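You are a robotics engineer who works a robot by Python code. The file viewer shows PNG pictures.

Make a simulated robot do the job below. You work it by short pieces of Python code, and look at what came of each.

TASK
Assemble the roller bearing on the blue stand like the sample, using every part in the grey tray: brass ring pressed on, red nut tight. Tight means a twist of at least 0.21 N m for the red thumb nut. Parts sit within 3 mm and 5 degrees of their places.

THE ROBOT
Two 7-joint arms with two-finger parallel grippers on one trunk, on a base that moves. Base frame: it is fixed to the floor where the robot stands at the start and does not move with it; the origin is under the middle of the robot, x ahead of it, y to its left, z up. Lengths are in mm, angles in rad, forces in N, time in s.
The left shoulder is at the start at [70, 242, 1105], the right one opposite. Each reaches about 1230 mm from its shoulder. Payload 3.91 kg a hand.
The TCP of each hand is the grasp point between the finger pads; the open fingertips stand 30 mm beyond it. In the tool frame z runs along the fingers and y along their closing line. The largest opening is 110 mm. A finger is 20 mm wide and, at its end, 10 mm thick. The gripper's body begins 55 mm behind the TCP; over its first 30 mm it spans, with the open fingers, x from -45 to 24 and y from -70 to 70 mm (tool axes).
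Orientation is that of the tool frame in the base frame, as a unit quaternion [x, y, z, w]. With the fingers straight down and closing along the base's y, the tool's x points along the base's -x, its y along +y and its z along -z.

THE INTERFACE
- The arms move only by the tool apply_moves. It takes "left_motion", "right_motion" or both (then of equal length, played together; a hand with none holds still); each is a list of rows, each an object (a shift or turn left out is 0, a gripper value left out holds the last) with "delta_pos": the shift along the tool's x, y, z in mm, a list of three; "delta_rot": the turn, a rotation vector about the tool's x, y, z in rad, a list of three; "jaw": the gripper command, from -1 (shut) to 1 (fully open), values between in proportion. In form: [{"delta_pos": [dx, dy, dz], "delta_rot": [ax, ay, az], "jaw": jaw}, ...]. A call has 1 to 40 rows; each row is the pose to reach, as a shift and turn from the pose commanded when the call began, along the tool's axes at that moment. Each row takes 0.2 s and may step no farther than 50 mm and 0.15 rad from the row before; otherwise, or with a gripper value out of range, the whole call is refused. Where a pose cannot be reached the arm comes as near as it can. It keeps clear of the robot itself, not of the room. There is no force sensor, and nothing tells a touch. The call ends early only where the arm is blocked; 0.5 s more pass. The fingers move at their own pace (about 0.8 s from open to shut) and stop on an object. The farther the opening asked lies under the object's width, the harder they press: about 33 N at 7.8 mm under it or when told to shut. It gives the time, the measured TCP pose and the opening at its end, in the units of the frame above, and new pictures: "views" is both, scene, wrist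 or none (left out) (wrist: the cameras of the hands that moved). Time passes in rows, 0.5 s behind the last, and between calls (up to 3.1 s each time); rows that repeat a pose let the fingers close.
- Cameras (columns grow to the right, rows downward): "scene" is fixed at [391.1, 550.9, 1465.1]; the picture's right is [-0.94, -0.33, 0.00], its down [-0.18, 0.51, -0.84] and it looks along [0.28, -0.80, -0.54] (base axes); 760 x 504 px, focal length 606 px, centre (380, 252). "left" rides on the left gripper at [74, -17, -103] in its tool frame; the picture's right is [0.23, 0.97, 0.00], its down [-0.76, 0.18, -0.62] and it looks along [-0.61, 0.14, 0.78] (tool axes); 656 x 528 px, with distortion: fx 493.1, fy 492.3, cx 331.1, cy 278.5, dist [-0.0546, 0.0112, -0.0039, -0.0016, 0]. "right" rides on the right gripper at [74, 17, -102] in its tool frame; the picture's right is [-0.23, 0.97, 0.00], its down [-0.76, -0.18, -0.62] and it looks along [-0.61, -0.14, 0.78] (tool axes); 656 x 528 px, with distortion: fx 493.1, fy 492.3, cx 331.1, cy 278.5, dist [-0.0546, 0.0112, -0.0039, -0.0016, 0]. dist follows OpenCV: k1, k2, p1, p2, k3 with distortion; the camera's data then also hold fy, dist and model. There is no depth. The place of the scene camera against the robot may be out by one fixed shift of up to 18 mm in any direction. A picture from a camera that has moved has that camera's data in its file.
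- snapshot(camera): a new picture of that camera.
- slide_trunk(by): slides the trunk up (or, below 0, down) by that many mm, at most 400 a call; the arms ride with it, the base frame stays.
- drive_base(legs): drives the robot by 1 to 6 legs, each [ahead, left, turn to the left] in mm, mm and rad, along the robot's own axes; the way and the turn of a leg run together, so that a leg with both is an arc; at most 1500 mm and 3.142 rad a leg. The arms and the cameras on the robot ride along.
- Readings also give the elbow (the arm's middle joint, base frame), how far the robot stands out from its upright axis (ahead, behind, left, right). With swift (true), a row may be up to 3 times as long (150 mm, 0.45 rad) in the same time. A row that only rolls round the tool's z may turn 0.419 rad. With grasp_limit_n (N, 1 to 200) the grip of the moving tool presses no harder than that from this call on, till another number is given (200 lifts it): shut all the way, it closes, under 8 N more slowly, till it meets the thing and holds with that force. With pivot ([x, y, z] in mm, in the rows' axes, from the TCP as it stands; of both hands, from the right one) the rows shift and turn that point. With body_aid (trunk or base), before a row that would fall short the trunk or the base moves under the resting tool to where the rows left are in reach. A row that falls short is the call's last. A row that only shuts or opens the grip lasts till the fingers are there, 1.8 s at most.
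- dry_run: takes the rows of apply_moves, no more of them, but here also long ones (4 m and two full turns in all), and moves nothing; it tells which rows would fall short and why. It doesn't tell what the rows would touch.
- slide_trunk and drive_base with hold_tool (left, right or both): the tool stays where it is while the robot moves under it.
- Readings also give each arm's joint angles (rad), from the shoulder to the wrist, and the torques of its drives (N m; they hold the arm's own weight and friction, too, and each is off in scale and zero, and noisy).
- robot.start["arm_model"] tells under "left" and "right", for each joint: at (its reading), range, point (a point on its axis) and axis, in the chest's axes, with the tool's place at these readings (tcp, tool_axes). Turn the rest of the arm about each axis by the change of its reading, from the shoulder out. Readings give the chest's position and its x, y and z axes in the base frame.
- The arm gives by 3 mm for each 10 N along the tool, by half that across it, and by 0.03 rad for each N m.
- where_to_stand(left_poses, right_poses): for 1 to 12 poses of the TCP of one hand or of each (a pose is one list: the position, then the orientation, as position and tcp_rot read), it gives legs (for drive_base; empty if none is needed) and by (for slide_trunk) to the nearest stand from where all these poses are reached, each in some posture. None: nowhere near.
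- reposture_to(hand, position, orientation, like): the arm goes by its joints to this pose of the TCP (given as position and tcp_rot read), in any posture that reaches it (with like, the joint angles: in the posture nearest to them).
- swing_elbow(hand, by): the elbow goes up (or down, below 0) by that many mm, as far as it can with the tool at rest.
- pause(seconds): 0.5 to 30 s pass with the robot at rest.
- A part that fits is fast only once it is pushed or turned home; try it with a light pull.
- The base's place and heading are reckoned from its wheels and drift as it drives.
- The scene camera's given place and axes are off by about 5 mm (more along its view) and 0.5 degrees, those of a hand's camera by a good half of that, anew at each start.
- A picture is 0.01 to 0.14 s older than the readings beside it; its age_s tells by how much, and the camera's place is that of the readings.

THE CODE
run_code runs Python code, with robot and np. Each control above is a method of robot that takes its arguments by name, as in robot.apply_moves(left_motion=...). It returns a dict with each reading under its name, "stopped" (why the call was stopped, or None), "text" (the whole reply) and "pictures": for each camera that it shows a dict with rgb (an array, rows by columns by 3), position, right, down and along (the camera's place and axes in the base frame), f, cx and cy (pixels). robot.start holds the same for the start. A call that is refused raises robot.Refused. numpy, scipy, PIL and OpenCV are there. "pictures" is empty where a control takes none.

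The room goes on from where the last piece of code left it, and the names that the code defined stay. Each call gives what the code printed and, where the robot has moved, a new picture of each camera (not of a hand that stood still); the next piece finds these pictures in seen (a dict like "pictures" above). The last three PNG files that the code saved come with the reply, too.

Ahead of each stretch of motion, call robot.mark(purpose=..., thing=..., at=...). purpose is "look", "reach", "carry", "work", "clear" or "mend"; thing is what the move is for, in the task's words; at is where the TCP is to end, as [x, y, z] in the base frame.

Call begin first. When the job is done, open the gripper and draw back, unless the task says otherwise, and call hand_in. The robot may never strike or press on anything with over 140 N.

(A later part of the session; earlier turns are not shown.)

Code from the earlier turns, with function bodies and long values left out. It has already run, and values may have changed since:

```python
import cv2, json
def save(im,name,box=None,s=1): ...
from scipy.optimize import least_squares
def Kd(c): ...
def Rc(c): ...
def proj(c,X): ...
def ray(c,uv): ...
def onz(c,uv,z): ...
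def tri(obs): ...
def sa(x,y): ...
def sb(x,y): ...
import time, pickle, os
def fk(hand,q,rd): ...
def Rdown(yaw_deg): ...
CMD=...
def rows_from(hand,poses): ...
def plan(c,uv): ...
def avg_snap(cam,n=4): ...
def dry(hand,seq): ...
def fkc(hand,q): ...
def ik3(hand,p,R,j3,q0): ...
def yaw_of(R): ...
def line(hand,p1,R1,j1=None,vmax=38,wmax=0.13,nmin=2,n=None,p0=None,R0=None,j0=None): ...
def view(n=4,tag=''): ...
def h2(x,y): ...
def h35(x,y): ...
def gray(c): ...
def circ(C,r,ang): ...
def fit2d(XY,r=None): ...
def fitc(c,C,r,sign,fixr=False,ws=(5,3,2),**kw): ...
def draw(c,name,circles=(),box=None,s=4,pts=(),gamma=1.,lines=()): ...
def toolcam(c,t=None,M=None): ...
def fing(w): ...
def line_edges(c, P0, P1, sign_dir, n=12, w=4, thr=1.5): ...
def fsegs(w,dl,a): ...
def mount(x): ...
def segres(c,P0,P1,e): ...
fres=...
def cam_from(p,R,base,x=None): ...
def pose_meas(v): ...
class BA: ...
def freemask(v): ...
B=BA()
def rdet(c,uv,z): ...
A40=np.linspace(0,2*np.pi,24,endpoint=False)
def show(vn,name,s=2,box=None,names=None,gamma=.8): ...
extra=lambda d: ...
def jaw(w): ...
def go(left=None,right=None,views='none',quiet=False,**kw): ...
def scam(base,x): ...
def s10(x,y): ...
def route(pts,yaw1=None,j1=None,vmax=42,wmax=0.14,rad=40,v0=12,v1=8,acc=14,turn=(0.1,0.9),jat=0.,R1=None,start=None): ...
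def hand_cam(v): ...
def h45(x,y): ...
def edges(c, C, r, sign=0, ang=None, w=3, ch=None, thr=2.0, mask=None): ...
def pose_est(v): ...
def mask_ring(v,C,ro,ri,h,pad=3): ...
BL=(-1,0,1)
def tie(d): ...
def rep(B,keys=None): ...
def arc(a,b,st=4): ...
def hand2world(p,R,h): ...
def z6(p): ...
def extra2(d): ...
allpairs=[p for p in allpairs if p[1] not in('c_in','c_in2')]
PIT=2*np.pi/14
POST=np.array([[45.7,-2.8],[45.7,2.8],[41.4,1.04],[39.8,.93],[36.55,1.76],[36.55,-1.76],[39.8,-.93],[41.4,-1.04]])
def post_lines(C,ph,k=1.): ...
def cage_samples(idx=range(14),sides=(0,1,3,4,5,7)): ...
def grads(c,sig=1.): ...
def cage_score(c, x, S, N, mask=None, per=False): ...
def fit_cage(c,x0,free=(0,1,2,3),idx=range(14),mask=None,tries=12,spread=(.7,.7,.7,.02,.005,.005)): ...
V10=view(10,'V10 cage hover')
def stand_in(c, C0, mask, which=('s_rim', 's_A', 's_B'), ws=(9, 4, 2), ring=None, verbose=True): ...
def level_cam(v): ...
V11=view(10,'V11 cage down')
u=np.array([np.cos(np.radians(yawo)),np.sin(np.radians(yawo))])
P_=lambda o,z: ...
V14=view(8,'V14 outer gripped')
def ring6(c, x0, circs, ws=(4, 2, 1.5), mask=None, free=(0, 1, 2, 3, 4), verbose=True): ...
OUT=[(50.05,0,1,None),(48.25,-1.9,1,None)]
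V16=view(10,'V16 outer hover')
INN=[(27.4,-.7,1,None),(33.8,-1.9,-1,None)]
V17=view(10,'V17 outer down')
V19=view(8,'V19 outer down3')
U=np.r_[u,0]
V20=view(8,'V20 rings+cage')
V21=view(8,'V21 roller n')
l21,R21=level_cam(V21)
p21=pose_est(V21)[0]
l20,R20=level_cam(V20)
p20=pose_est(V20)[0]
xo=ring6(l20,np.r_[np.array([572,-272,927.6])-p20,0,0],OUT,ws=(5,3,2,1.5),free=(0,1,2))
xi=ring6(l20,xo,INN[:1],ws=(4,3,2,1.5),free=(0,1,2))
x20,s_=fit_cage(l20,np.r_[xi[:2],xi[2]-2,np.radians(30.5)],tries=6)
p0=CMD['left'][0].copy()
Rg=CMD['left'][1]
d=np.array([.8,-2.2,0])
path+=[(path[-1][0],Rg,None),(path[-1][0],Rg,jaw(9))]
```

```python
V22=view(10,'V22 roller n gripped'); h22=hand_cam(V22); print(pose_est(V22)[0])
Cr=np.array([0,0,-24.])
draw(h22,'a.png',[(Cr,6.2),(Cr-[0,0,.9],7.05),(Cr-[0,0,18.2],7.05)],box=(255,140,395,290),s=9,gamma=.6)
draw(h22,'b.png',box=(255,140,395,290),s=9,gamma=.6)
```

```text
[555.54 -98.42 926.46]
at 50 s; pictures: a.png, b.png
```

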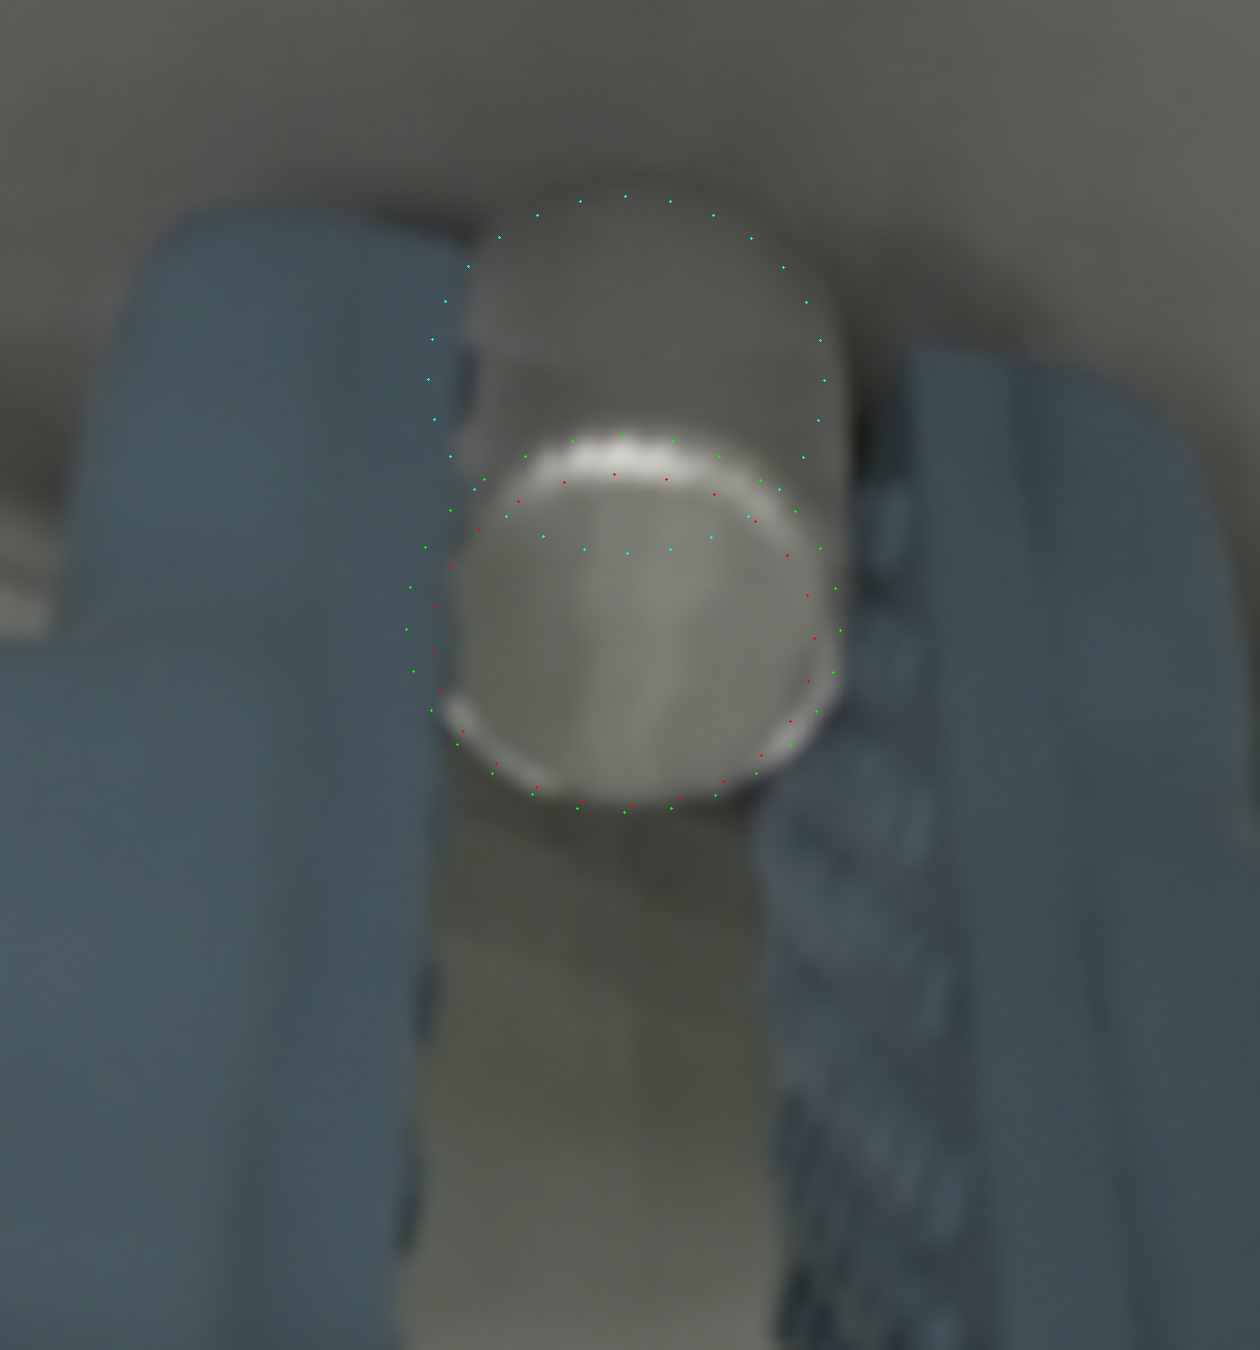

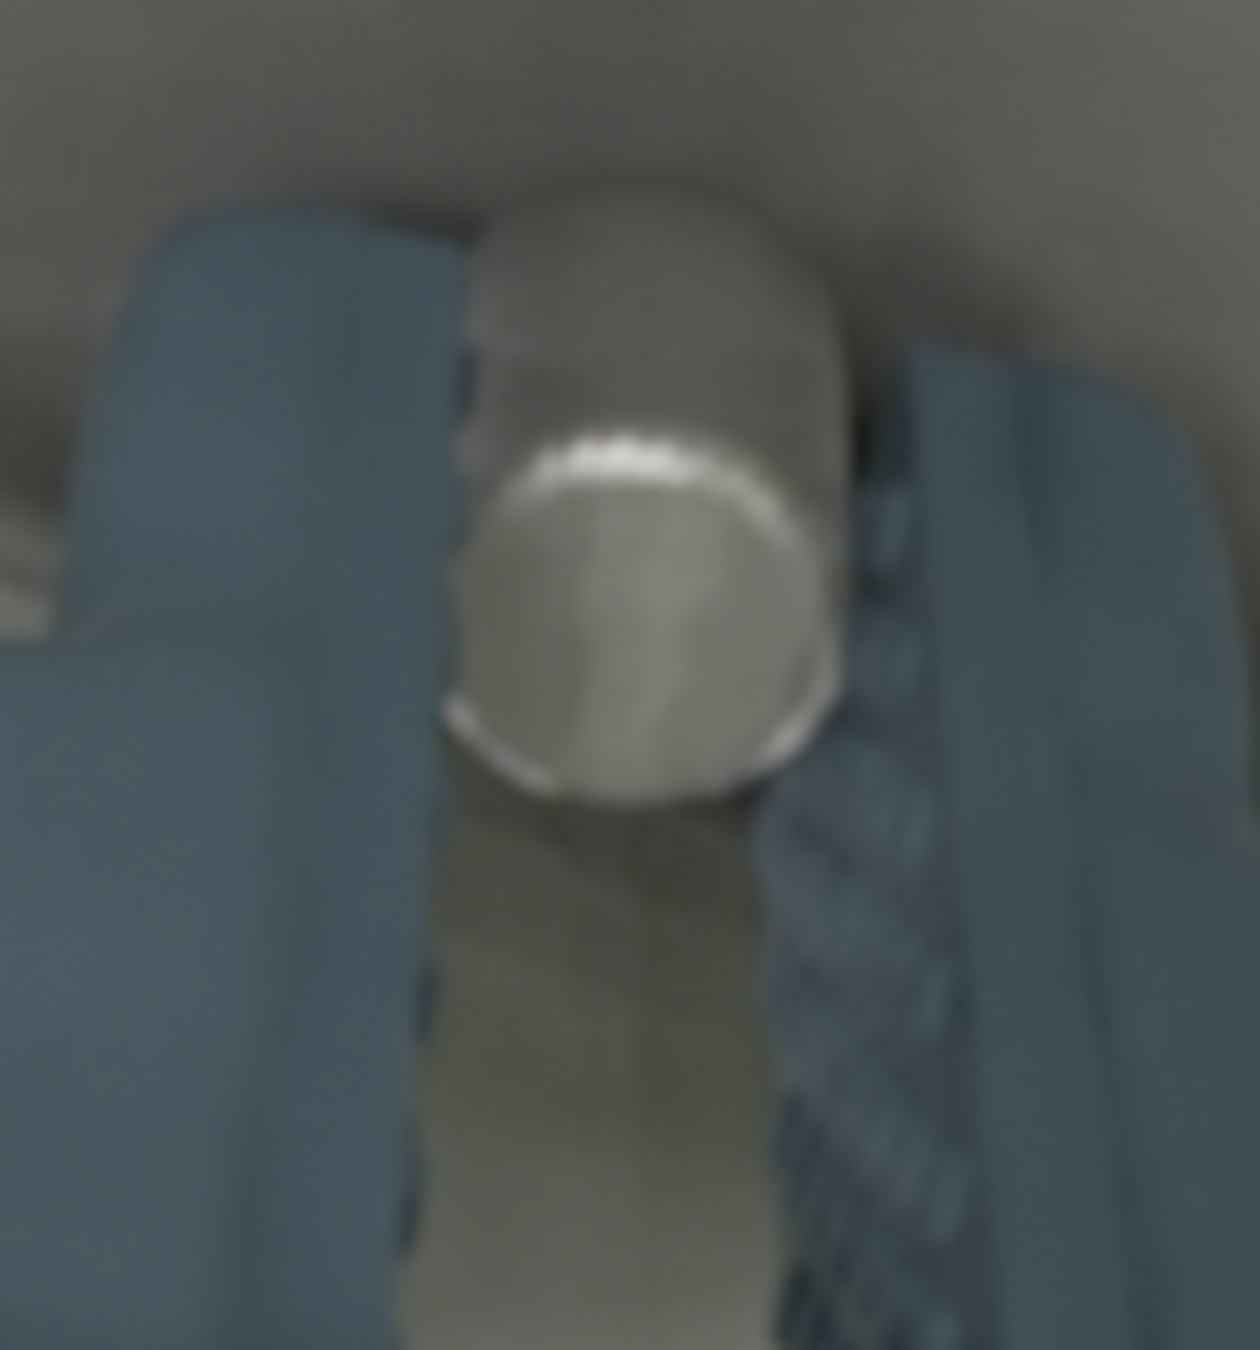

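```python
ST=np.array([572.0,-272.0]); ZT=927.6; RP=41.0
CG={'ph':np.radians(30.6)}
def pocket(k,C=None,ph=None):
    a=(CG['ph'] if ph is None else ph)+(k+.5)*PIT; return (ST if C is None else np.array(C)[:2])+RP*np.array([np.cos(a),np.sin(a)])
BIAS=np.array([1.2,-.5,0])
def segdist(a,b,c):
    a,b,c=map(lambda x:np.array(x[:2],float),(a,b,c)); t=np.clip((c-a)@(b-a)/((b-a)@(b-a)),0,1); return np.linalg.norm(a+(b-a)*t-c)
def carry_roller(k,yaw=-90,offs=(0,0),zh=974.):
    p0=CMD['left'][0]; xy=pocket(k)-np.array(offs)+BIAS[:2]
    zc=1016 if segdist(p0,xy,ST)<39 else 992
    robot.mark(purpose='carry',thing='roller',at=[xy[0],xy[1],958.5])
    path=route([[p0[0],p0[1],972],[xy[0],xy[1],zc],[xy[0],xy[1],zh]],yaw1=yaw,vmax=46,rad=26,v0=12,v1=5,acc=13)
    return go(path)
r=carry_roller(2)
```

```text
t 52.4 pos [569.3, -230.2, 975.1] err [-0.41  1.45  1.1 ] rot err mrad [4.2 4.2 1.4] w 12.8 
  q [1.634, 0.113, -1.503, 1.861, 1.646, -1.627, 0.18] tq [47.12, 1.29, 18.39, 0.75, 0.11, 0.0, 0.02] elb [611.1, 262.9, 1139.7]
at 52 s; pictures: scene, left
```

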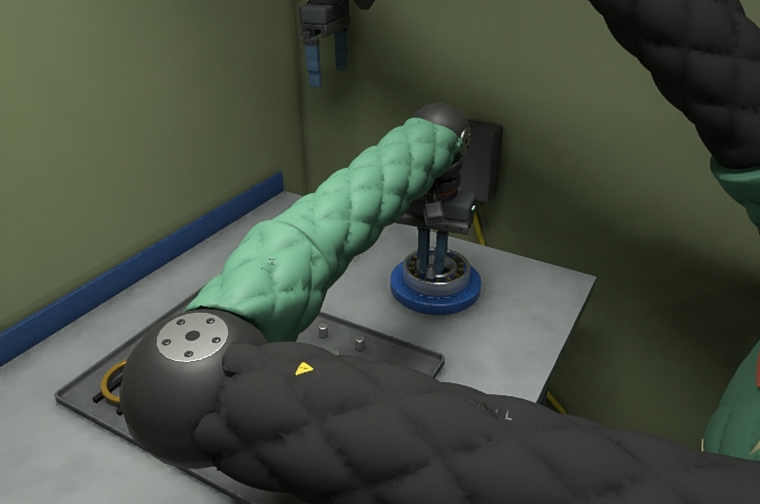

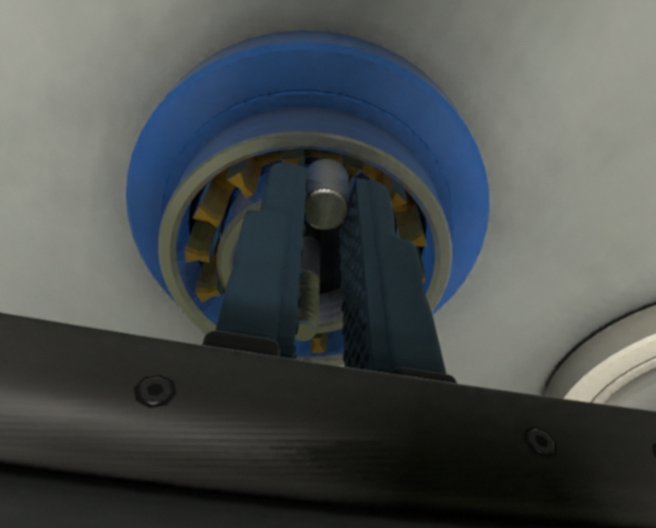

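```python
V23=view(10,'V23 hover k2'); l23,R23=level_cam(V23); p23=pose_est(V23)[0]; print(p23)
m=freemask(V23)
xo=ring6(l23,np.r_[np.r_[ST,ZT]-p23,0,0],OUT,ws=(6,3,2,1.5),free=(0,1,2),mask=m)
xi=ring6(l23,xo,INN[:1],ws=(4,3,2,1.5),free=(0,1,2),mask=m); x23,s_=fit_cage(l23,np.r_[xi[:2],xi[2]-2,CG['ph']],tries=6,mask=m); print(x23,np.degrees(x23[3]),s_)
draw(l23,'a.png',[(xi[:3]-[0,0,.7],27.4),(xo[:3]-[0,0,1.9],48.25),(np.r_[pocket(2,x23,x23[3]),x23[2]],7)],lines=post_lines(x23[:3],x23[3]),box=(150,90,510,370),s=4.3,gamma=.6)
h23=hand_cam(V23); draw(h23,'b.png',[(Cr,6.2),(Cr-[0,0,.9],7.0),(Cr-[0,0,18.2],7.0)],box=(255,110,395,260),s=9,gamma=.6)
```

```text
[ 569.61 -231.42  974.69]
  ring [  1.57 -39.55 -45.22] tilt deg [0. 0.] [57, 60] 0.033
Traceback (most recent call last):
  File "code63", line 5, in <module>
    xi=ring6(l23,xo,INN[:1],ws=(4,3,2,1.5),free=(0,1,2),mask=m); x23,s_=fit_cage(l23,np.r_[xi[:2],xi[2]-2,CG['ph']],tries=6,mask=m); print(x23,np.degrees(x23[3]),s_)
  File "code46", line 12, in ring6
    o=least_squares(f,x[free],loss='cauchy',f_scale=.1,x_scale=np.array([1,1,1,.02,.02])[free]); x[free]=o.x
  File "code46", line 11, in f
    z=x.copy(); z[free]=y; d=loc(z); return np.concatenate([np.linalg.norm(onz(d,e,k[1])[:,:2],axis=1)-k[0] for e,k in zip(E,circs) if len(e)])
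                                            ~~~~~~~~~~~~~~^^^^^^^^^^^^^^^^^^^^^^^^^^^^^^^^^^^^^^^^^^^^^^^^^^^^^^^^^^^^^^^^^^^^^^^^^^^^^^^^^^^^^
ValueError: need at least one array to concatenate
at 52 s; pictures: none, as the robot has not moved
```

```python
Cs=stand_in(l23,np.r_[ST,898.7]-p23,m,which=('s_rim',),ws=(8,4,2)); print('stand world',Cs+p23)
for r_,dz,sg in ((50.05,0,1),(48.25,-1.9,1),(54,0,-1),(54.5,-.6,-1)):
    print(r_,fitc(l23,np.r_[xo[:2],ZT-p23[2]+dz]+[0,-1.4,0],r_,sg,ws=(3,2,1.5),mask=m,thr=1.5))
x23,s_=fit_cage(l23,np.r_[xo[:2],xo[2]-2.5,CG['ph']],tries=8,mask=m); print(x23,np.degrees(x23[3]),s_)
draw(l23,'a.png',[(xo[:3],50.05),(xo[:3]-[0,0,1.9],48.25),(np.r_[pocket(2,x23,x23[3]),x23[2]],7)],lines=post_lines(x23[:3],x23[3]),box=(150,90,470,370),s=4.8,gamma=.6)
h23=hand_cam(V23); draw(h23,'b.png',[(Cr,6.2),(Cr-[0,0,.9],7.0),(Cr-[0,0,18.2],7.0)],box=(255,110,395,260),s=9,gamma=.6)
```

```text
stand [  2.06 -41.49 -75.56] [49] 0.05
stand world [ 571.67 -272.91  899.13]
50.05 (array([  0.73, -40.9 , -47.09]), np.float64(49.7441722642665), 52, 0.07965008861423684)
48.25 (array([  1.78, -40.95, -48.99]), np.float64(48.82100620240442), 60, 0.04684268788536272)
54 (array([ -1.28, -40.56, -47.09]), np.float64(52.01050309922904), 27, 0.06521321777101718)
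54.5 (array([  1.82, -40.96, -47.69]), np.float64(55.201096713142896), 62, 0.023254983942649687)
[  1.46 -39.71 -47.23   0.53] 30.631395958912698 0.2267489714504511
at 52 s; pictures: a.png, b.png
```

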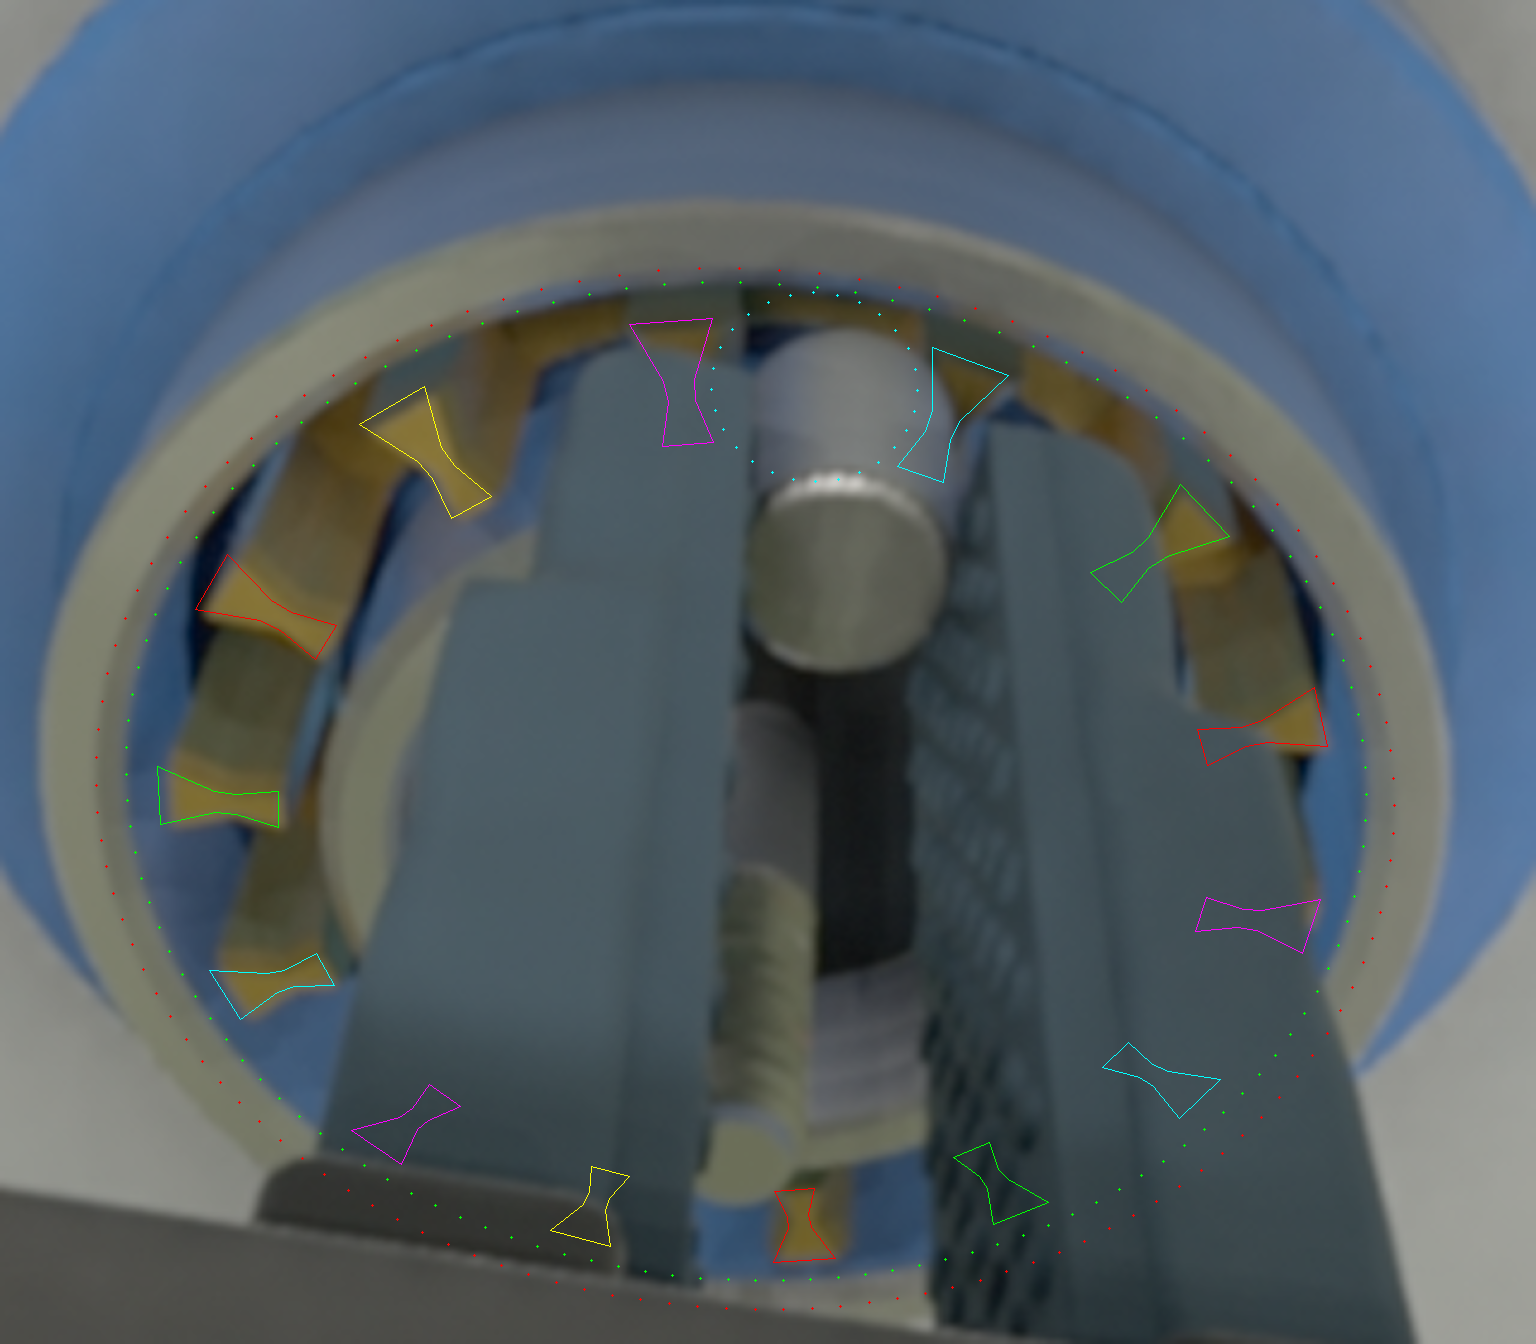

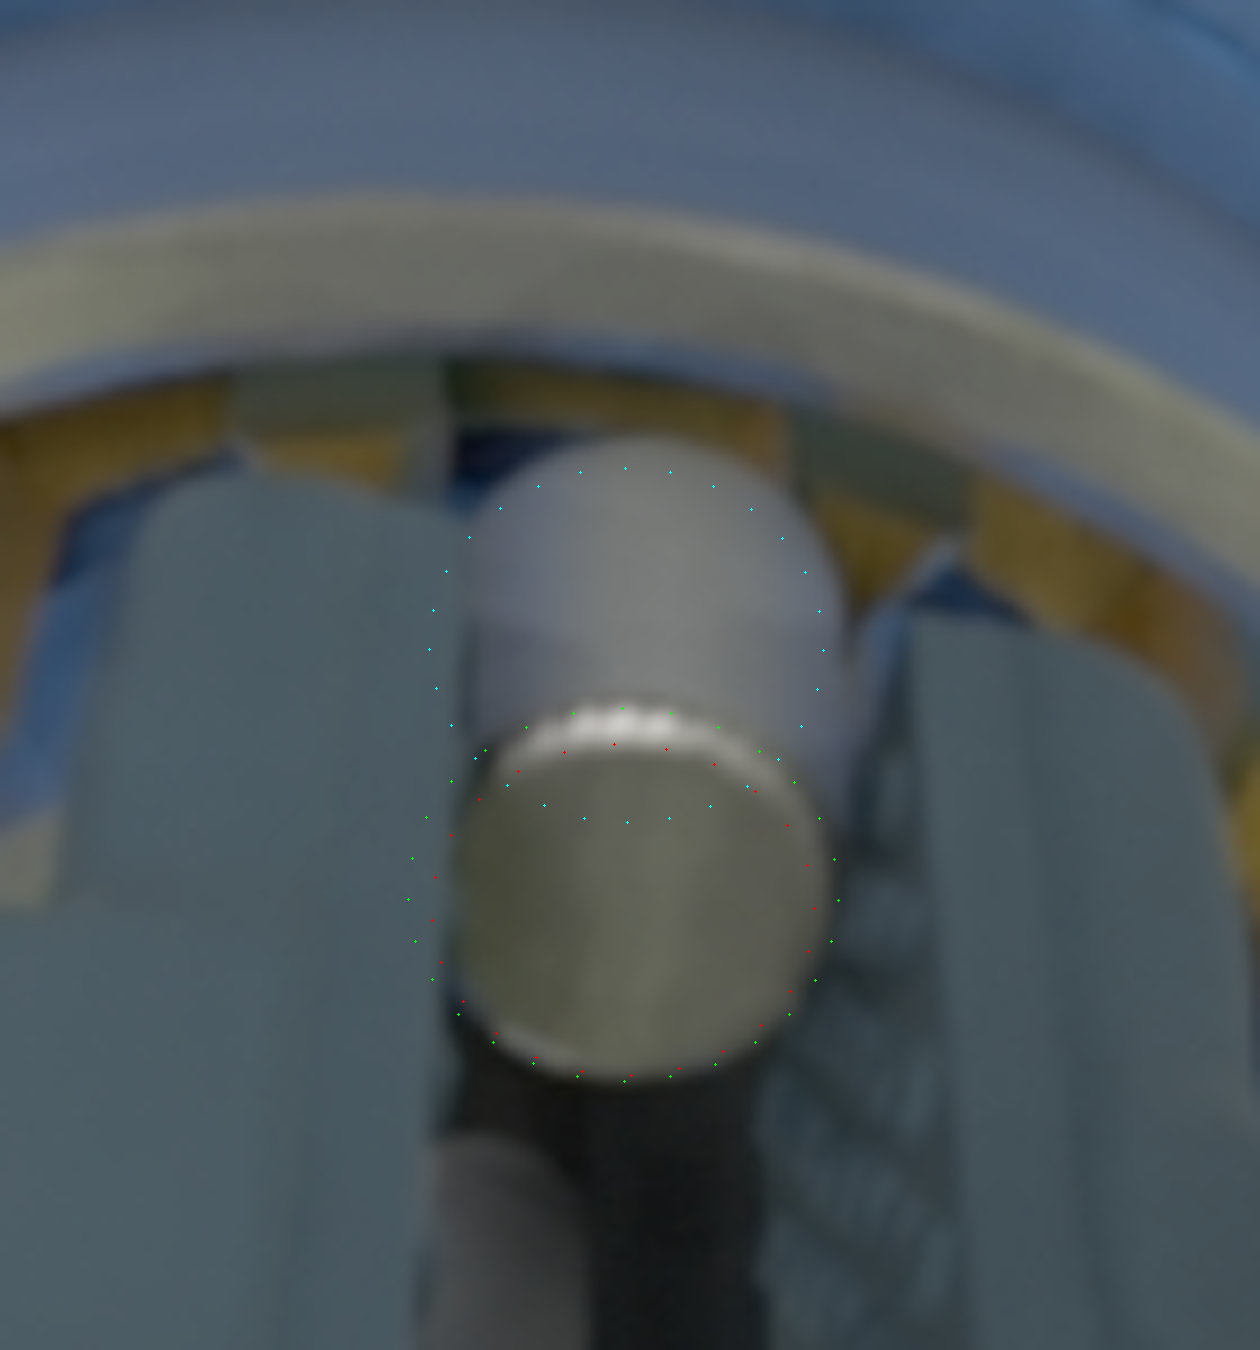

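```python
def gn_solve(s,free=None,extra=None,extra_keys=(),sig=.5,iters=8,corr=8.):
    keys=[k for k in s.par if (free is None or free(k))]
    used=set(extra_keys)
    for vn,cn,*_ in s.obs: used|={'v'+vn,'m',*s.circ[cn][:3]}
    keys=[k for k in keys if k in used]; idx={}; n=0
    for k in keys: idx[k]=np.arange(n,n+len(s.par[k])); n+=len(s.par[k])
    def blk(o,par):
        vn,cn,nn,wt,e=o; p,R=s.pose(vn,par); t,M=mount(par['m']); oo=p+R.apply(t); M=R.apply(M); C,r=s.C(cn,par)
        v=nn@M; tt=(C[2]-oo[2])/v[:,2]; return (np.linalg.norm(oo[:2]+v[:,:2]*tt[:,None]-C[:2],axis=1)-r)*493/tt*wt
    def jac(f,ks,par):
        r0=f(par); J=np.zeros((len(r0),n))
        for k in ks:
            if k not in idx: continue
            for j in range(len(par[k])):
                h=1e-5 if (k[0] in 'vm' and 3<=j<6) else 1e-3; d=dict(par); d[k]=par[k].copy(); d[k][j]+=h; J[:,idx[k][j]]=(f(d)-r0)/h
        return r0,J
    for it in range(iters):
        H=np.eye(n)*1e-6; g=np.zeros(n)
        for o in s.obs:
            r0,J=jac(lambda d:blk(o,d),{'v'+o[0],'m',*s.circ[o[1]][:3]},s.par)
            w=1/(1+(r0/.4)**2)/sig**2/max(1,len(r0)/(3*corr)); H+=J.T@(J*w[:,None]); g+=J.T@(w*r0)
        for k,(m_,sd) in s.prior.items():
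            if k in idx: H[idx[k],idx[k]]+=1/sd**2; g[idx[k]]+=(s.par[k]-m_)/sd**2
        if extra: r0,J=jac(extra,extra_keys,s.par); H+=J.T@J; g+=J.T@r0
        dx=-np.linalg.solve(H,g)
        for k in keys: s.par[k]=s.par[k]+dx[idx[k]]
        if np.abs(dx).max()<5e-3: break
    sd=np.sqrt(np.diag(np.linalg.inv(H))); s.sd={k:(sd[idx[k]] if k in idx else 0*s.par[k]) for k in s.par}
BA.solve=gn_solve
def detect(s,pairs,w=3):
    s.obs=[]
    for pr in pairs:
        vn,cn=pr[:2]; kw=dict(s.circ[cn][4]); kw.update(pr[2] if len(pr)>2 else {}); wt=kw.pop('wt',1.); sign=kw.pop('sign',s.circ[cn][3])
        v=s.V[vn][0]; mk=kw.pop('mask',None)
        if mk is None: mk=freemask(v)
        elif mk=='fingers': mk=freemask({k:x for k,x in v.items() if k!='mask'})
        c=s.cam(vn); C,r=s.C(cn); e,A=edges(c,C,r,sign,w=w,mask=mk,**kw)
        if len(e)>=6:
            K,d=Kd(c); n=cv2.undistortPointsIter(e.reshape(-1,1,2),K,d,None,None,(3,50,1e-9)).reshape(-1,2); s.obs.append((vn,cn,np.c_[n,np.ones(len(n))],wt,e))
BA.detect=detect
for n_,v in (('10',V10),('11',V11),('14',V14),('16',V16),('17',V17),('19',V19),('20',V20),('21',V21),('22',V22),('23',V23)): B.add_view(n_,v,sp=.55,pose=pose_est(v))
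A90=np.linspace(0,2*np.pi,90,endpoint=False); FM=dict(mask='fingers')
B.add_circ('ib_t','xyI','zIb','rIb',1,init=[0,0,905.5,27.5],ang=A90,thr=1.5)
B.add_circ('ib_3','xyI3','zIb','rIb',1,init=[*hand2world(*B.pose('3'),[2,.1,-15.5])[:2],0,0],ang=A90,thr=1.5)
B.add_circ('ib_6','xyI6','zIb2','rIb',1,init=[*hand2world(*B.pose('6'),[2,.1,-15.5])[:2],926.8,0],ang=A90,thr=1.5)
B.add_circ('ib_s','xyI2','zIb2','rIb',1,init=[572,-272.4,0,0],ang=A90,thr=1.5)
B.add_circ('ob_t','xyO','zOb','rOb',1,init=[0,0,904.4,48.3],ang=A90,thr=1.5)
B.add_circ('ob_14','xyO14','zOb','rOb',1,init=[*hand2world(*B.pose('14'),[-21.4,-.1,-11.5])[:2],0,0],ang=A90,thr=1.5)
B.add_circ('ob_19','xyO19','zOb2','rOb',1,init=[*hand2world(*B.pose('19'),[-21.4,-.1,-11.5])[:2],925.6,0],ang=A90,thr=1.5)
B.add_circ('ob_s','xyO2','zOb2','rOb',1,init=[572,-272.4,0,0],ang=A90,thr=1.5)
B.add_circ('os_s','xyO2','zOs2','rOs',0,init=[0,0,927,54.8],ang=A90,thr=1.5)
B.add_circ('os_19','xyO19','zOs2','rOs',0,ang=A90,thr=1.5)
B.add_circ('rn','xyn','zr','rr',-1,init=[555.1,-98.5,0,0],ang=A40,wt=.5)
newp=[('3','ib_3',FM),('6','ib_6',FM)]+[(v,'ib_s',FM) for v in ('7','10','11','12','16','17','19','20')]+[('13','ob_t'),('14','ob_14',FM),('19','ob_19',FM),('20','ob_s'),('23','ob_s'),('20','os_s'),('23','os_s')]
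newp+=[(v,k) for v in('10','11','12','20','23') for k in('s_rim',)]+[('12','s_A'),('11','s_A'),('10','s_A')]+[('13','rb',dict(wt=.4)),('13','rc',dict(wt=.4)),('13','wo')]
for v in (V14,V16,V17,V19): mask_ring(v,np.array([-21.8,0,-8.8]),54.6,48,24)
newp+=[(v,'s_rim') for v in ('17','19')]
def ties(d): return np.r_[fres(d['m'])/1.,(d['zIb'][0]-d['zI'][0]+.7)/.4,(d['zOb'][0]-d['zO'][0]+1.9)/.5,(d['zI'][0]-d['zO'][0])/.3,((d['zIb2'][0]-d['zIb'][0])-(d['zOb2'][0]-d['zOb'][0]))/.2,(d['zOs2'][0]-d['zOb2'][0]-1.3)/.6,(d['xyI6']-d['xyI2'])/.3,(d['xyO19']-d['xyO2'])/.3,(d['xyI2']-d['xyS'])/.4,tie(d)]
tk=('m','zIb','zI','zOb','zO','zIb2','zOb2','zOs2','xyI6','xyI2','xyO19','xyO2','xyS','zSA','zSB','zSC','zS')
t0=time.time()
for w in (6,3):
    B.detect(newp,w); B.solve(free=lambda k:k in('v10','v11','v12','v13','v14','v16','v17','v19','v20','v23','xyI3','xyI6','xyO14','xyO19'))
for w in (3,2,1.5):
    B.detect(allpairs+newp,w); B.solve(extra=ties,extra_keys=tk)
print(time.time()-t0); rep(B)
```

```text
11.13523530960083
m [-0.43  1.74  1.37] [-5.29 -0.84 -0.17] [0.95 9.64] sd [0.35 0.17 0.58] [0.68 0.82 0.98]
v0 [ 0.38 -0.66  0.59] [-0.64 -0.39  0.38] [] sd [0.43 0.43 0.52] [1.08 1.11 1.06]
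v1 [0.37 0.29 0.37] [ 0.23 -0.08 -0.07] [] sd [0.31 0.3  0.33] [0.7  0.71 0.6 ]
v2 [ 0.26 -1.51 -0.21] [-0.41 -0.14 -0.31] [] sd [0.31 0.31 0.33] [1.01 1.   0.79]
xya [634.38 -85.36] sd [0.4  0.45]
zr [902.4] sd [0.71]
rr [6.35] sd [0.02]
xyb [710.77 130.02] sd [0.4  0.33]
xyc [773.35 146.99] sd [0.46 0.35]
xyd [770.56  40.86] sd [0.44 0.34]
xye [769.04 -60.43] sd [0.46 0.43]
xyf [ 790.55 -110.  ] sd [0.47 0.49]
xyg [812.52 -20.16] sd [0.5  0.42]
xyh [810.21   3.42] sd [0.49 0.4 ]
xyi [825.35  80.34] sd [0.49 0.35]
xyj [825.02 107.89] sd [0.49 0.35]
xyk [656.1  -45.14] sd [0.4 0.4]
xyl [695.52 -93.72] sd [0.44 0.47]
xyI [594.5    9.12] sd [0.37 0.35]
zI [906.87] sd [0.68]
rIo [31.98] sd [0.08]
rIi [28.21] sd [0.09]
xyO [630.23 125.02] sd [0.37 0.31]
zO [906.99] sd [0.67]
rOo [53.99] sd [0.12]
rOi [50.15] sd [0.11]
xyB [891.13  80.92] sd [0.64 0.39]
zB [894.58] sd [0.88]
rBo [44.66] sd [0.13]
rBi [37.37] sd [0.11]
xyN [871.75 -11.83] sd [0.59 0.44]
zN [900.53] sd [0.84]
rN [16.21] sd [0.18]
rNi [5.2] sd [0.08]
xyW [686.29   8.58] sd [0.46 0.37]
zW [884.76] sd [0.81]
rW [32.92] sd [0.11]
v3 [-0.42 -0.38 -0.48] [-0.05  0.2  -0.23] [] sd [0.34 0.29 0.32] [1.14 1.13 1.07]
v4 [-0.19 -0.51  0.25] [-0.27  0.13 -0.04] [] sd [0.25 0.26 0.29] [1.15 1.15 1.2 ]
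v5 [ 0.3   0.91 -0.25] [ 0.44 -0.31  0.01] [] sd [0.22 0.2  0.18] [1.03 1.04 1.2 ]
xyS [ 571.74 -272.09] sd [0.23 0.28]
zS [900.21] sd [0.62]
rS [75.14] sd [0.21]
zSA [903.97] sd [0.63]
rSA [59.71] sd [0.17]
zSB [903.25] sd [0.64]
rSB [46.87] sd [0.14]
zSC [901.75] sd [0.7]
rSC [35.7] sd [0.14]
zSp [907.89] sd [0.68]
rSp [27.02] sd [0.16]
v6 [ 0.36  0.36 -0.48] [-0.05 -0.56  0.  ] [] sd [0.21 0.19 0.19] [0.98 1.   1.2 ]
v8 [-0.79  0.4   0.09] [ 0.1   0.26 -0.03] [] sd [0.42 0.4  0.41] [1.18 1.18 1.17]
v7 [-0.31  0.41 -1.38] [-0.34 -0.26 -0.  ] [] sd [0.22 0.2  0.21] [0.97 0.99 1.2 ]
xym [914.86   4.3 ] sd [0.62 0.47]
zSI [928.4] sd [0.]
v13 [0.36 0.97 0.45] [-0.33  0.43  0.86] [] sd [0.3  0.29 0.3 ] [1.1  1.11 0.92]
v12 [-0.12  0.06  0.01] [-1.   -0.51  0.  ] [] sd [0.19 0.19 0.21] [0.95 0.94 1.2 ]
v10 [ 0.03 -0.4   0.82] [ 0.38 -0.65  0.  ] [] sd [0.18 0.17 0.18] [0.99 0.96 1.2 ]
v11 [-0.5  -0.26  0.54] [0.78 0.97 0.  ] [] sd [0.17 0.17 0.19] [0.83 0.84 1.2 ]
v14 [-0.   -0.   -0.73] [-0.02  0.02  0.  ] [] sd [0.55 0.55 0.29] [1.14 1.15 1.2 ]
v16 [ 0.03  0.2  -0.08] [ 0.01 -0.02 -0.02] [] sd [0.21 0.21 0.22] [1.18 1.18 1.2 ]
v17 [0.   0.1  0.87] [ 0.27 -0.03 -0.01] [] sd [0.2  0.21 0.19] [0.92 1.03 1.2 ]
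v19 [ 0.67 -0.28  0.77] [ 0.14  0.16 -0.01] [] sd [0.2  0.21 0.19] [0.89 1.01 1.2 ]
v20 [-0.57 -0.21 -0.16] [-0.67  0.16  0.06] [] sd [0.22 0.22 0.2 ] [0.95 0.98 1.2 ]
v21 [0. 0. 0.] [0. 0. 0.] [] sd [0. 0. 0.] [0. 0. 0.]
v22 [0. 0. 0.] [0. 0. 0.] [] sd [0. 0. 0.] [0. 0. 0.]
v23 [ 0.31 -0.4  -0.91] [0.06 0.09 0.05] [] sd [0.21 0.23 0.2 ] [1.09 0.97 1.2 ]
zIb [906.04] sd [0.64]
rIb [27.47] sd [0.08]
xyI3 [594.     8.79] sd [0.4  0.36]
xyI6 [ 571.49 -271.87] sd [0.24 0.3 ]
zIb2 [927.44] sd [0.59]
xyI2 [ 571.71 -271.82] sd [0.23 0.28]
zOb [905.18] sd [0.63]
rOb [48.49] sd [0.14]
xyO14 [629.22 125.04] sd [0.62 0.57]
xyO19 [ 571.77 -271.6 ] sd [0.24 0.28]
zOb2 [926.66] sd [0.59]
xyO2 [ 571.51 -271.56] sd [0.23 0.28]
zOs2 [927.86] sd [0.6]
rOs [54.79] sd [0.16]
xyn [555.1 -98.5] sd [ 0. -0.]
[('0', 'ri', 24, 0.15), ('0', 'rj', 24, 0.22), ('0', 'bo', 54, 0.15), ('0', 'bi', 57, 0.18), ('0', 'no', 24, 0.04), ('0', 'ni', 24, 0.09), ('1', 'ra', 19, 0.19), ('1', 'rb', 24, 0.22), ('1', 'rc', 24, 0.33), ('1', 'rd', 24, 0.17), ('1', 're', 24, 0.16), ('1', 'rf', 24, 0.14), ('1', 'rg', 24, 0.25), ('1', 'rh', 24, 0.19), ('1', 'ri', 24, 0.31), ('1', 'rj', 24, 0.2), ('1', 'io', 37, 0.04), ('1', 'ii', 34, 0.06), ('1', 'oo', 30, 0.17), ('1', 'oi', 30, 0.1), ('1', 'bo', 57, 0.24), ('1', 'bi', 60, 0.63), ('1', 'no', 14, 0.05), ('1', 'ni', 22, 0.12), ('1', 'wo', 51, 0.23), ('2', 'ra', 24, 0.1), ('2', 'rk', 24, 0.14), ('2', 'rl', 19, 0.11), ('2', 're', 7, 0.23), ('2', 'rd', 24, 0.2), ('2', 'io', 42, 0.11), ('2', 'oo', 15, 0.16), ('2', 'oi', 15, 0.1), ('2', 'wo', 40, 0.21), ('4', 's_rim', 35, 0.13), ('4', 's_sp', 31, 0.14), ('5', 's_rim', 40, 0.18), ('5', 's_A', 27, 0.11), ('5', 's_B', 33, 0.14), ('5', 's_C', 18, 0.06), ('5', 's_sp', 28, 0.21), ('6', 's_rim', 39, 0.16), ('6', 's_A', 29, 0.12), ('6',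 's_B', 31, 0.16), ('7', 's_rim', 50, 0.16), ('7', 's_A', 52, 0.15), ('7', 's_B', 53, 0.14), ('8', 'rf', 22, 0.44), ('8', 'rm', 23, 0.23), ('8', 'no', 15, 0.1), ('3', 'oo', 12, 0.03), ('3', 'wo', 14, 0.28), ('3', 'ib_3', 86, 0.06), ('6', 'ib_6', 69, 0.09), ('7', 'ib_s', 90, 0.07), ('10', 'ib_s', 86, 0.07), ('11', 'ib_s', 83, 0.08), ('12', 'ib_s', 90, 0.07), ('16', 'ib_s', 90, 0.08), ('17', 'ib_s', 90, 0.06), ('19', 'ib_s', 90, 0.09), ('20', 'ib_s', 77, 0.07), ('13', 'ob_t', 74, 0.08), ('14', 'ob_14', 57, 0.05), ('19', 'ob_19', 53, 0.1), ('20', 'ob_s', 60, 0.09), ('23', 'ob_s', 45, 0.13), ('20', 'os_s', 57, 0.21), ('23', 'os_s', 48, 0.11), ('10', 's_rim', 21, 0.13), ('11', 's_rim', 40, 0.16), ('12', 's_rim', 50, 0.14), ('20', 's_rim', 42, 0.15), ('23', 's_rim', 48, 0.12), ('12', 's_A', 47, 0.14), ('11', 's_A', 15, 0.15), ('10', 's_A', 21, 0.11), ('13', 'rb', 24, 0.08), ('13', 'rc', 24, 0.26), ('13', 'wo', 29, 0.36), ('17', 's_rim', 15, 0.12), ('19', 's_rim', 13, 0.16)]
at 52 s; pictures: none, as the robot has not moved
```

```python
xm=B.par['m'].copy(); ST=np.array([571.7,-271.9]); ZT=928.3; ZR=902.4; RP=41.2
POST=POST*45.9/45.7
OUT=[(48.49,ZT*0-1.65,1,A90),(54.79,-.45,0,A90)]
INN=[(27.47,-.85,1,A90)]
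def heldmask(v,c0,r=7.3,h=19.5):
    w=dict(v); w.pop('mask',None); mask_ring(w,np.array(c0,float),r,0,h,pad=2); return w['mask']
def locate(v,mask,verbose=True,cage=True,ph=None):
    l,R=level_cam(v); p=pose_est(v)[0]
    C=np.r_[ST,ZT]-p; zS=B.par['zS'][0]-ZT; zA=B.par['zSA'][0]-ZT
    x=np.r_[C,0,0,0,0]  # stand xy, ring-top z, outer ring offset, inner ring offset
    items=[(B.par['rS'][0],zS,-1,dict(ch=BL),0),(B.par['rSA'][0],zA,'v',dict(thr=1.),0),(48.49,-1.65,1,dict(thr=1.5),3),(54.79,-.45,0,dict(thr=1.5),3),(27.47,-.85,1,dict(thr=1.5),5)]
    cen=lambda x,it:np.r_[x[:2]+(x[it[4]:it[4]+2] if it[4] else 0),x[2]+it[1]]
    for w,use in ((9,[0]),(4,[0]),(3,[0,2,4]),(2,[0,2,3,4]),(1.5,[0,2,3,4])):
        E=[(items[i],edges(l,cen(x,items[i]),items[i][0],items[i][2],ang=A90,w=w,mask=mask,**items[i][3])[0]) for i in use]; E=[(it,e) for it,e in E if len(e)>5]
        def f(y):
            r_=np.concatenate([np.linalg.norm(onz(l,e,cen(y,it)[2])[:,:2]-cen(y,it)[:2],axis=1)-it[0] for it,e in E])
            return np.r_[np.sign(r_)*np.sqrt(np.log1p((r_/.12)**2))*.6,y[3:5]/.8,y[5:7]/.3,(y[:3]-C)/2]
        x=least_squares(f,x).x
    out=dict(l=l,R=R,p=p,stand=x[:3],outer=x[:2]+x[3:5],inner=x[:2]+x[5:7],tcp=np.r_[ST,ZT]-x[:3])
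    if cage:
        xc,s_=fit_cage(l,np.r_[out['inner']*.5+out['outer']*.5,x[2]-2.0,CG['ph'] if ph is None else ph],free=(0,1,3),tries=8,mask=mask,spread=(.3,.3,.3,.03,0,0)); out['cage']=xc; out['score']=s_
    if verbose: print(' tcp',out['tcp'],'tcp-cmd',out['tcp']-v['cmd'][0],'outer off',x[3:5],'inner off',x[5:7],[len(e) for it,e in E], ('cage off %s ph %.2f score %.2f'%(xc[:2]-x[:2],np.degrees(xc[3]),s_) if cage else ''))
    return out
HR=19.3
def held(v,z,x0=(0,0),verbose=True):
    h=hand_cam(v); C=np.array([x0[0],x0[1],z],float); Cb=C-[0,0,HR-.8]
    for w in (7,4,2):
        e1,_=edges(h,C-[0,0,.2],6.55,-1,ang=arc(-35,75,6),w=w,thr=1.5)       # far edge of the top
        e2,_=edges(h,C-[0,0,.9],7.05,-1,ang=arc(150,235,6),w=w,thr=3)       # near lower edge of the bright chamfer
        f=lambda y:np.r_[np.linalg.norm(onz(h,e1,z-.2)[:,:2]-y,axis=1)-6.55,np.linalg.norm(onz(h,e2,z-.9)[:,:2]-y,axis=1)-7.05,(y[1]-.1)*1.5]
        o=least_squares(f,C[:2],loss='cauchy',f_scale=.15); C[:2]=o.x
    Cb[:2]=C[:2]
    for w in (5,3,2):
        e3,_=edges(h,Cb,7.0,0,ang=arc(125,235,5),w=w,thr=1.)
        if len(e3)>4:
            o2=least_squares(lambda y:np.r_[np.linalg.norm(onz(h,e3,Cb[2])[:,:2]-y,axis=1)-7.0,(y-C[:2])*.3],Cb[:2],loss='cauchy',f_scale=.15); Cb[:2]=o2.x
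    if verbose: print(' roller top',C,'bottom',Cb,len(e1),len(e2),len(e3))
    return C,Cb,[e1,e2,e3]
for v in (V22,V23): v.pop('mask',None)
zh=ZR-pose_est(V22)[0][2]
Ct,Cb,E=held(V22,zh); Ct,Cb,E=held(V23,zh)
m=heldmask(V23,Ct); L=locate(V23,m)
pk=pocket(2,L['cage'],L['cage'][3]); print('pocket',pk,'roller bottom',hand2world(np.zeros(3),L['R'],Cb),'top',hand2world(np.zeros(3),L['R'],Ct),'ring top z',L['stand'][2])
draw(L['l'],'a.png',[(np.r_[L['outer'],L['stand'][2]-1.65],48.49),(np.r_[pk,L['cage'][2]],7)],lines=post_lines(L['cage'][:3],L['cage'][3]),box=(150,90,470,370),s=4.8,gamma=.6)
draw(hand_cam(V23),'b.png',[(Ct-[0,0,.2],6.55),(Ct-[0,0,.9],7.05),(Cb,7.0)],pts=E,box=(275,140,375,250),s=10,gamma=.6)
# free-standing roller for the height
l21,_=level_cam(V21); p21=pose_est(V21)[0]
d21=dict(V21); C1,C2,E=held(V21,ZR-p21[2],x0=(2,1))
```

```text
roller top [  0.1    0.24 -24.06] bottom [ -0.15   0.14 -42.56] 19 15 22
 roller top [  0.06   0.05 -24.06] bottom [ -1.04   0.25 -42.56] 19 14 22
 tcp [ 569.85 -231.63  973.73] tcp-cmd [ 0.14  0.02 -0.27] outer off [-0.25  0.56] inner off [0. 0.] [60, 47, 48] cage off [-0.13  0.39] ph 30.63 score 0.23
pocket [-1.81  1.17] roller bottom [  0.09   1.19 -42.56] top [ -0.04   0.02 -24.06] ring top z -45.42534823696541
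 roller top [  2.18   0.8  -46.18] bottom [  1.08   0.68 -64.68] 19 15 22
at 52 s; pictures: a.png, b.png
```

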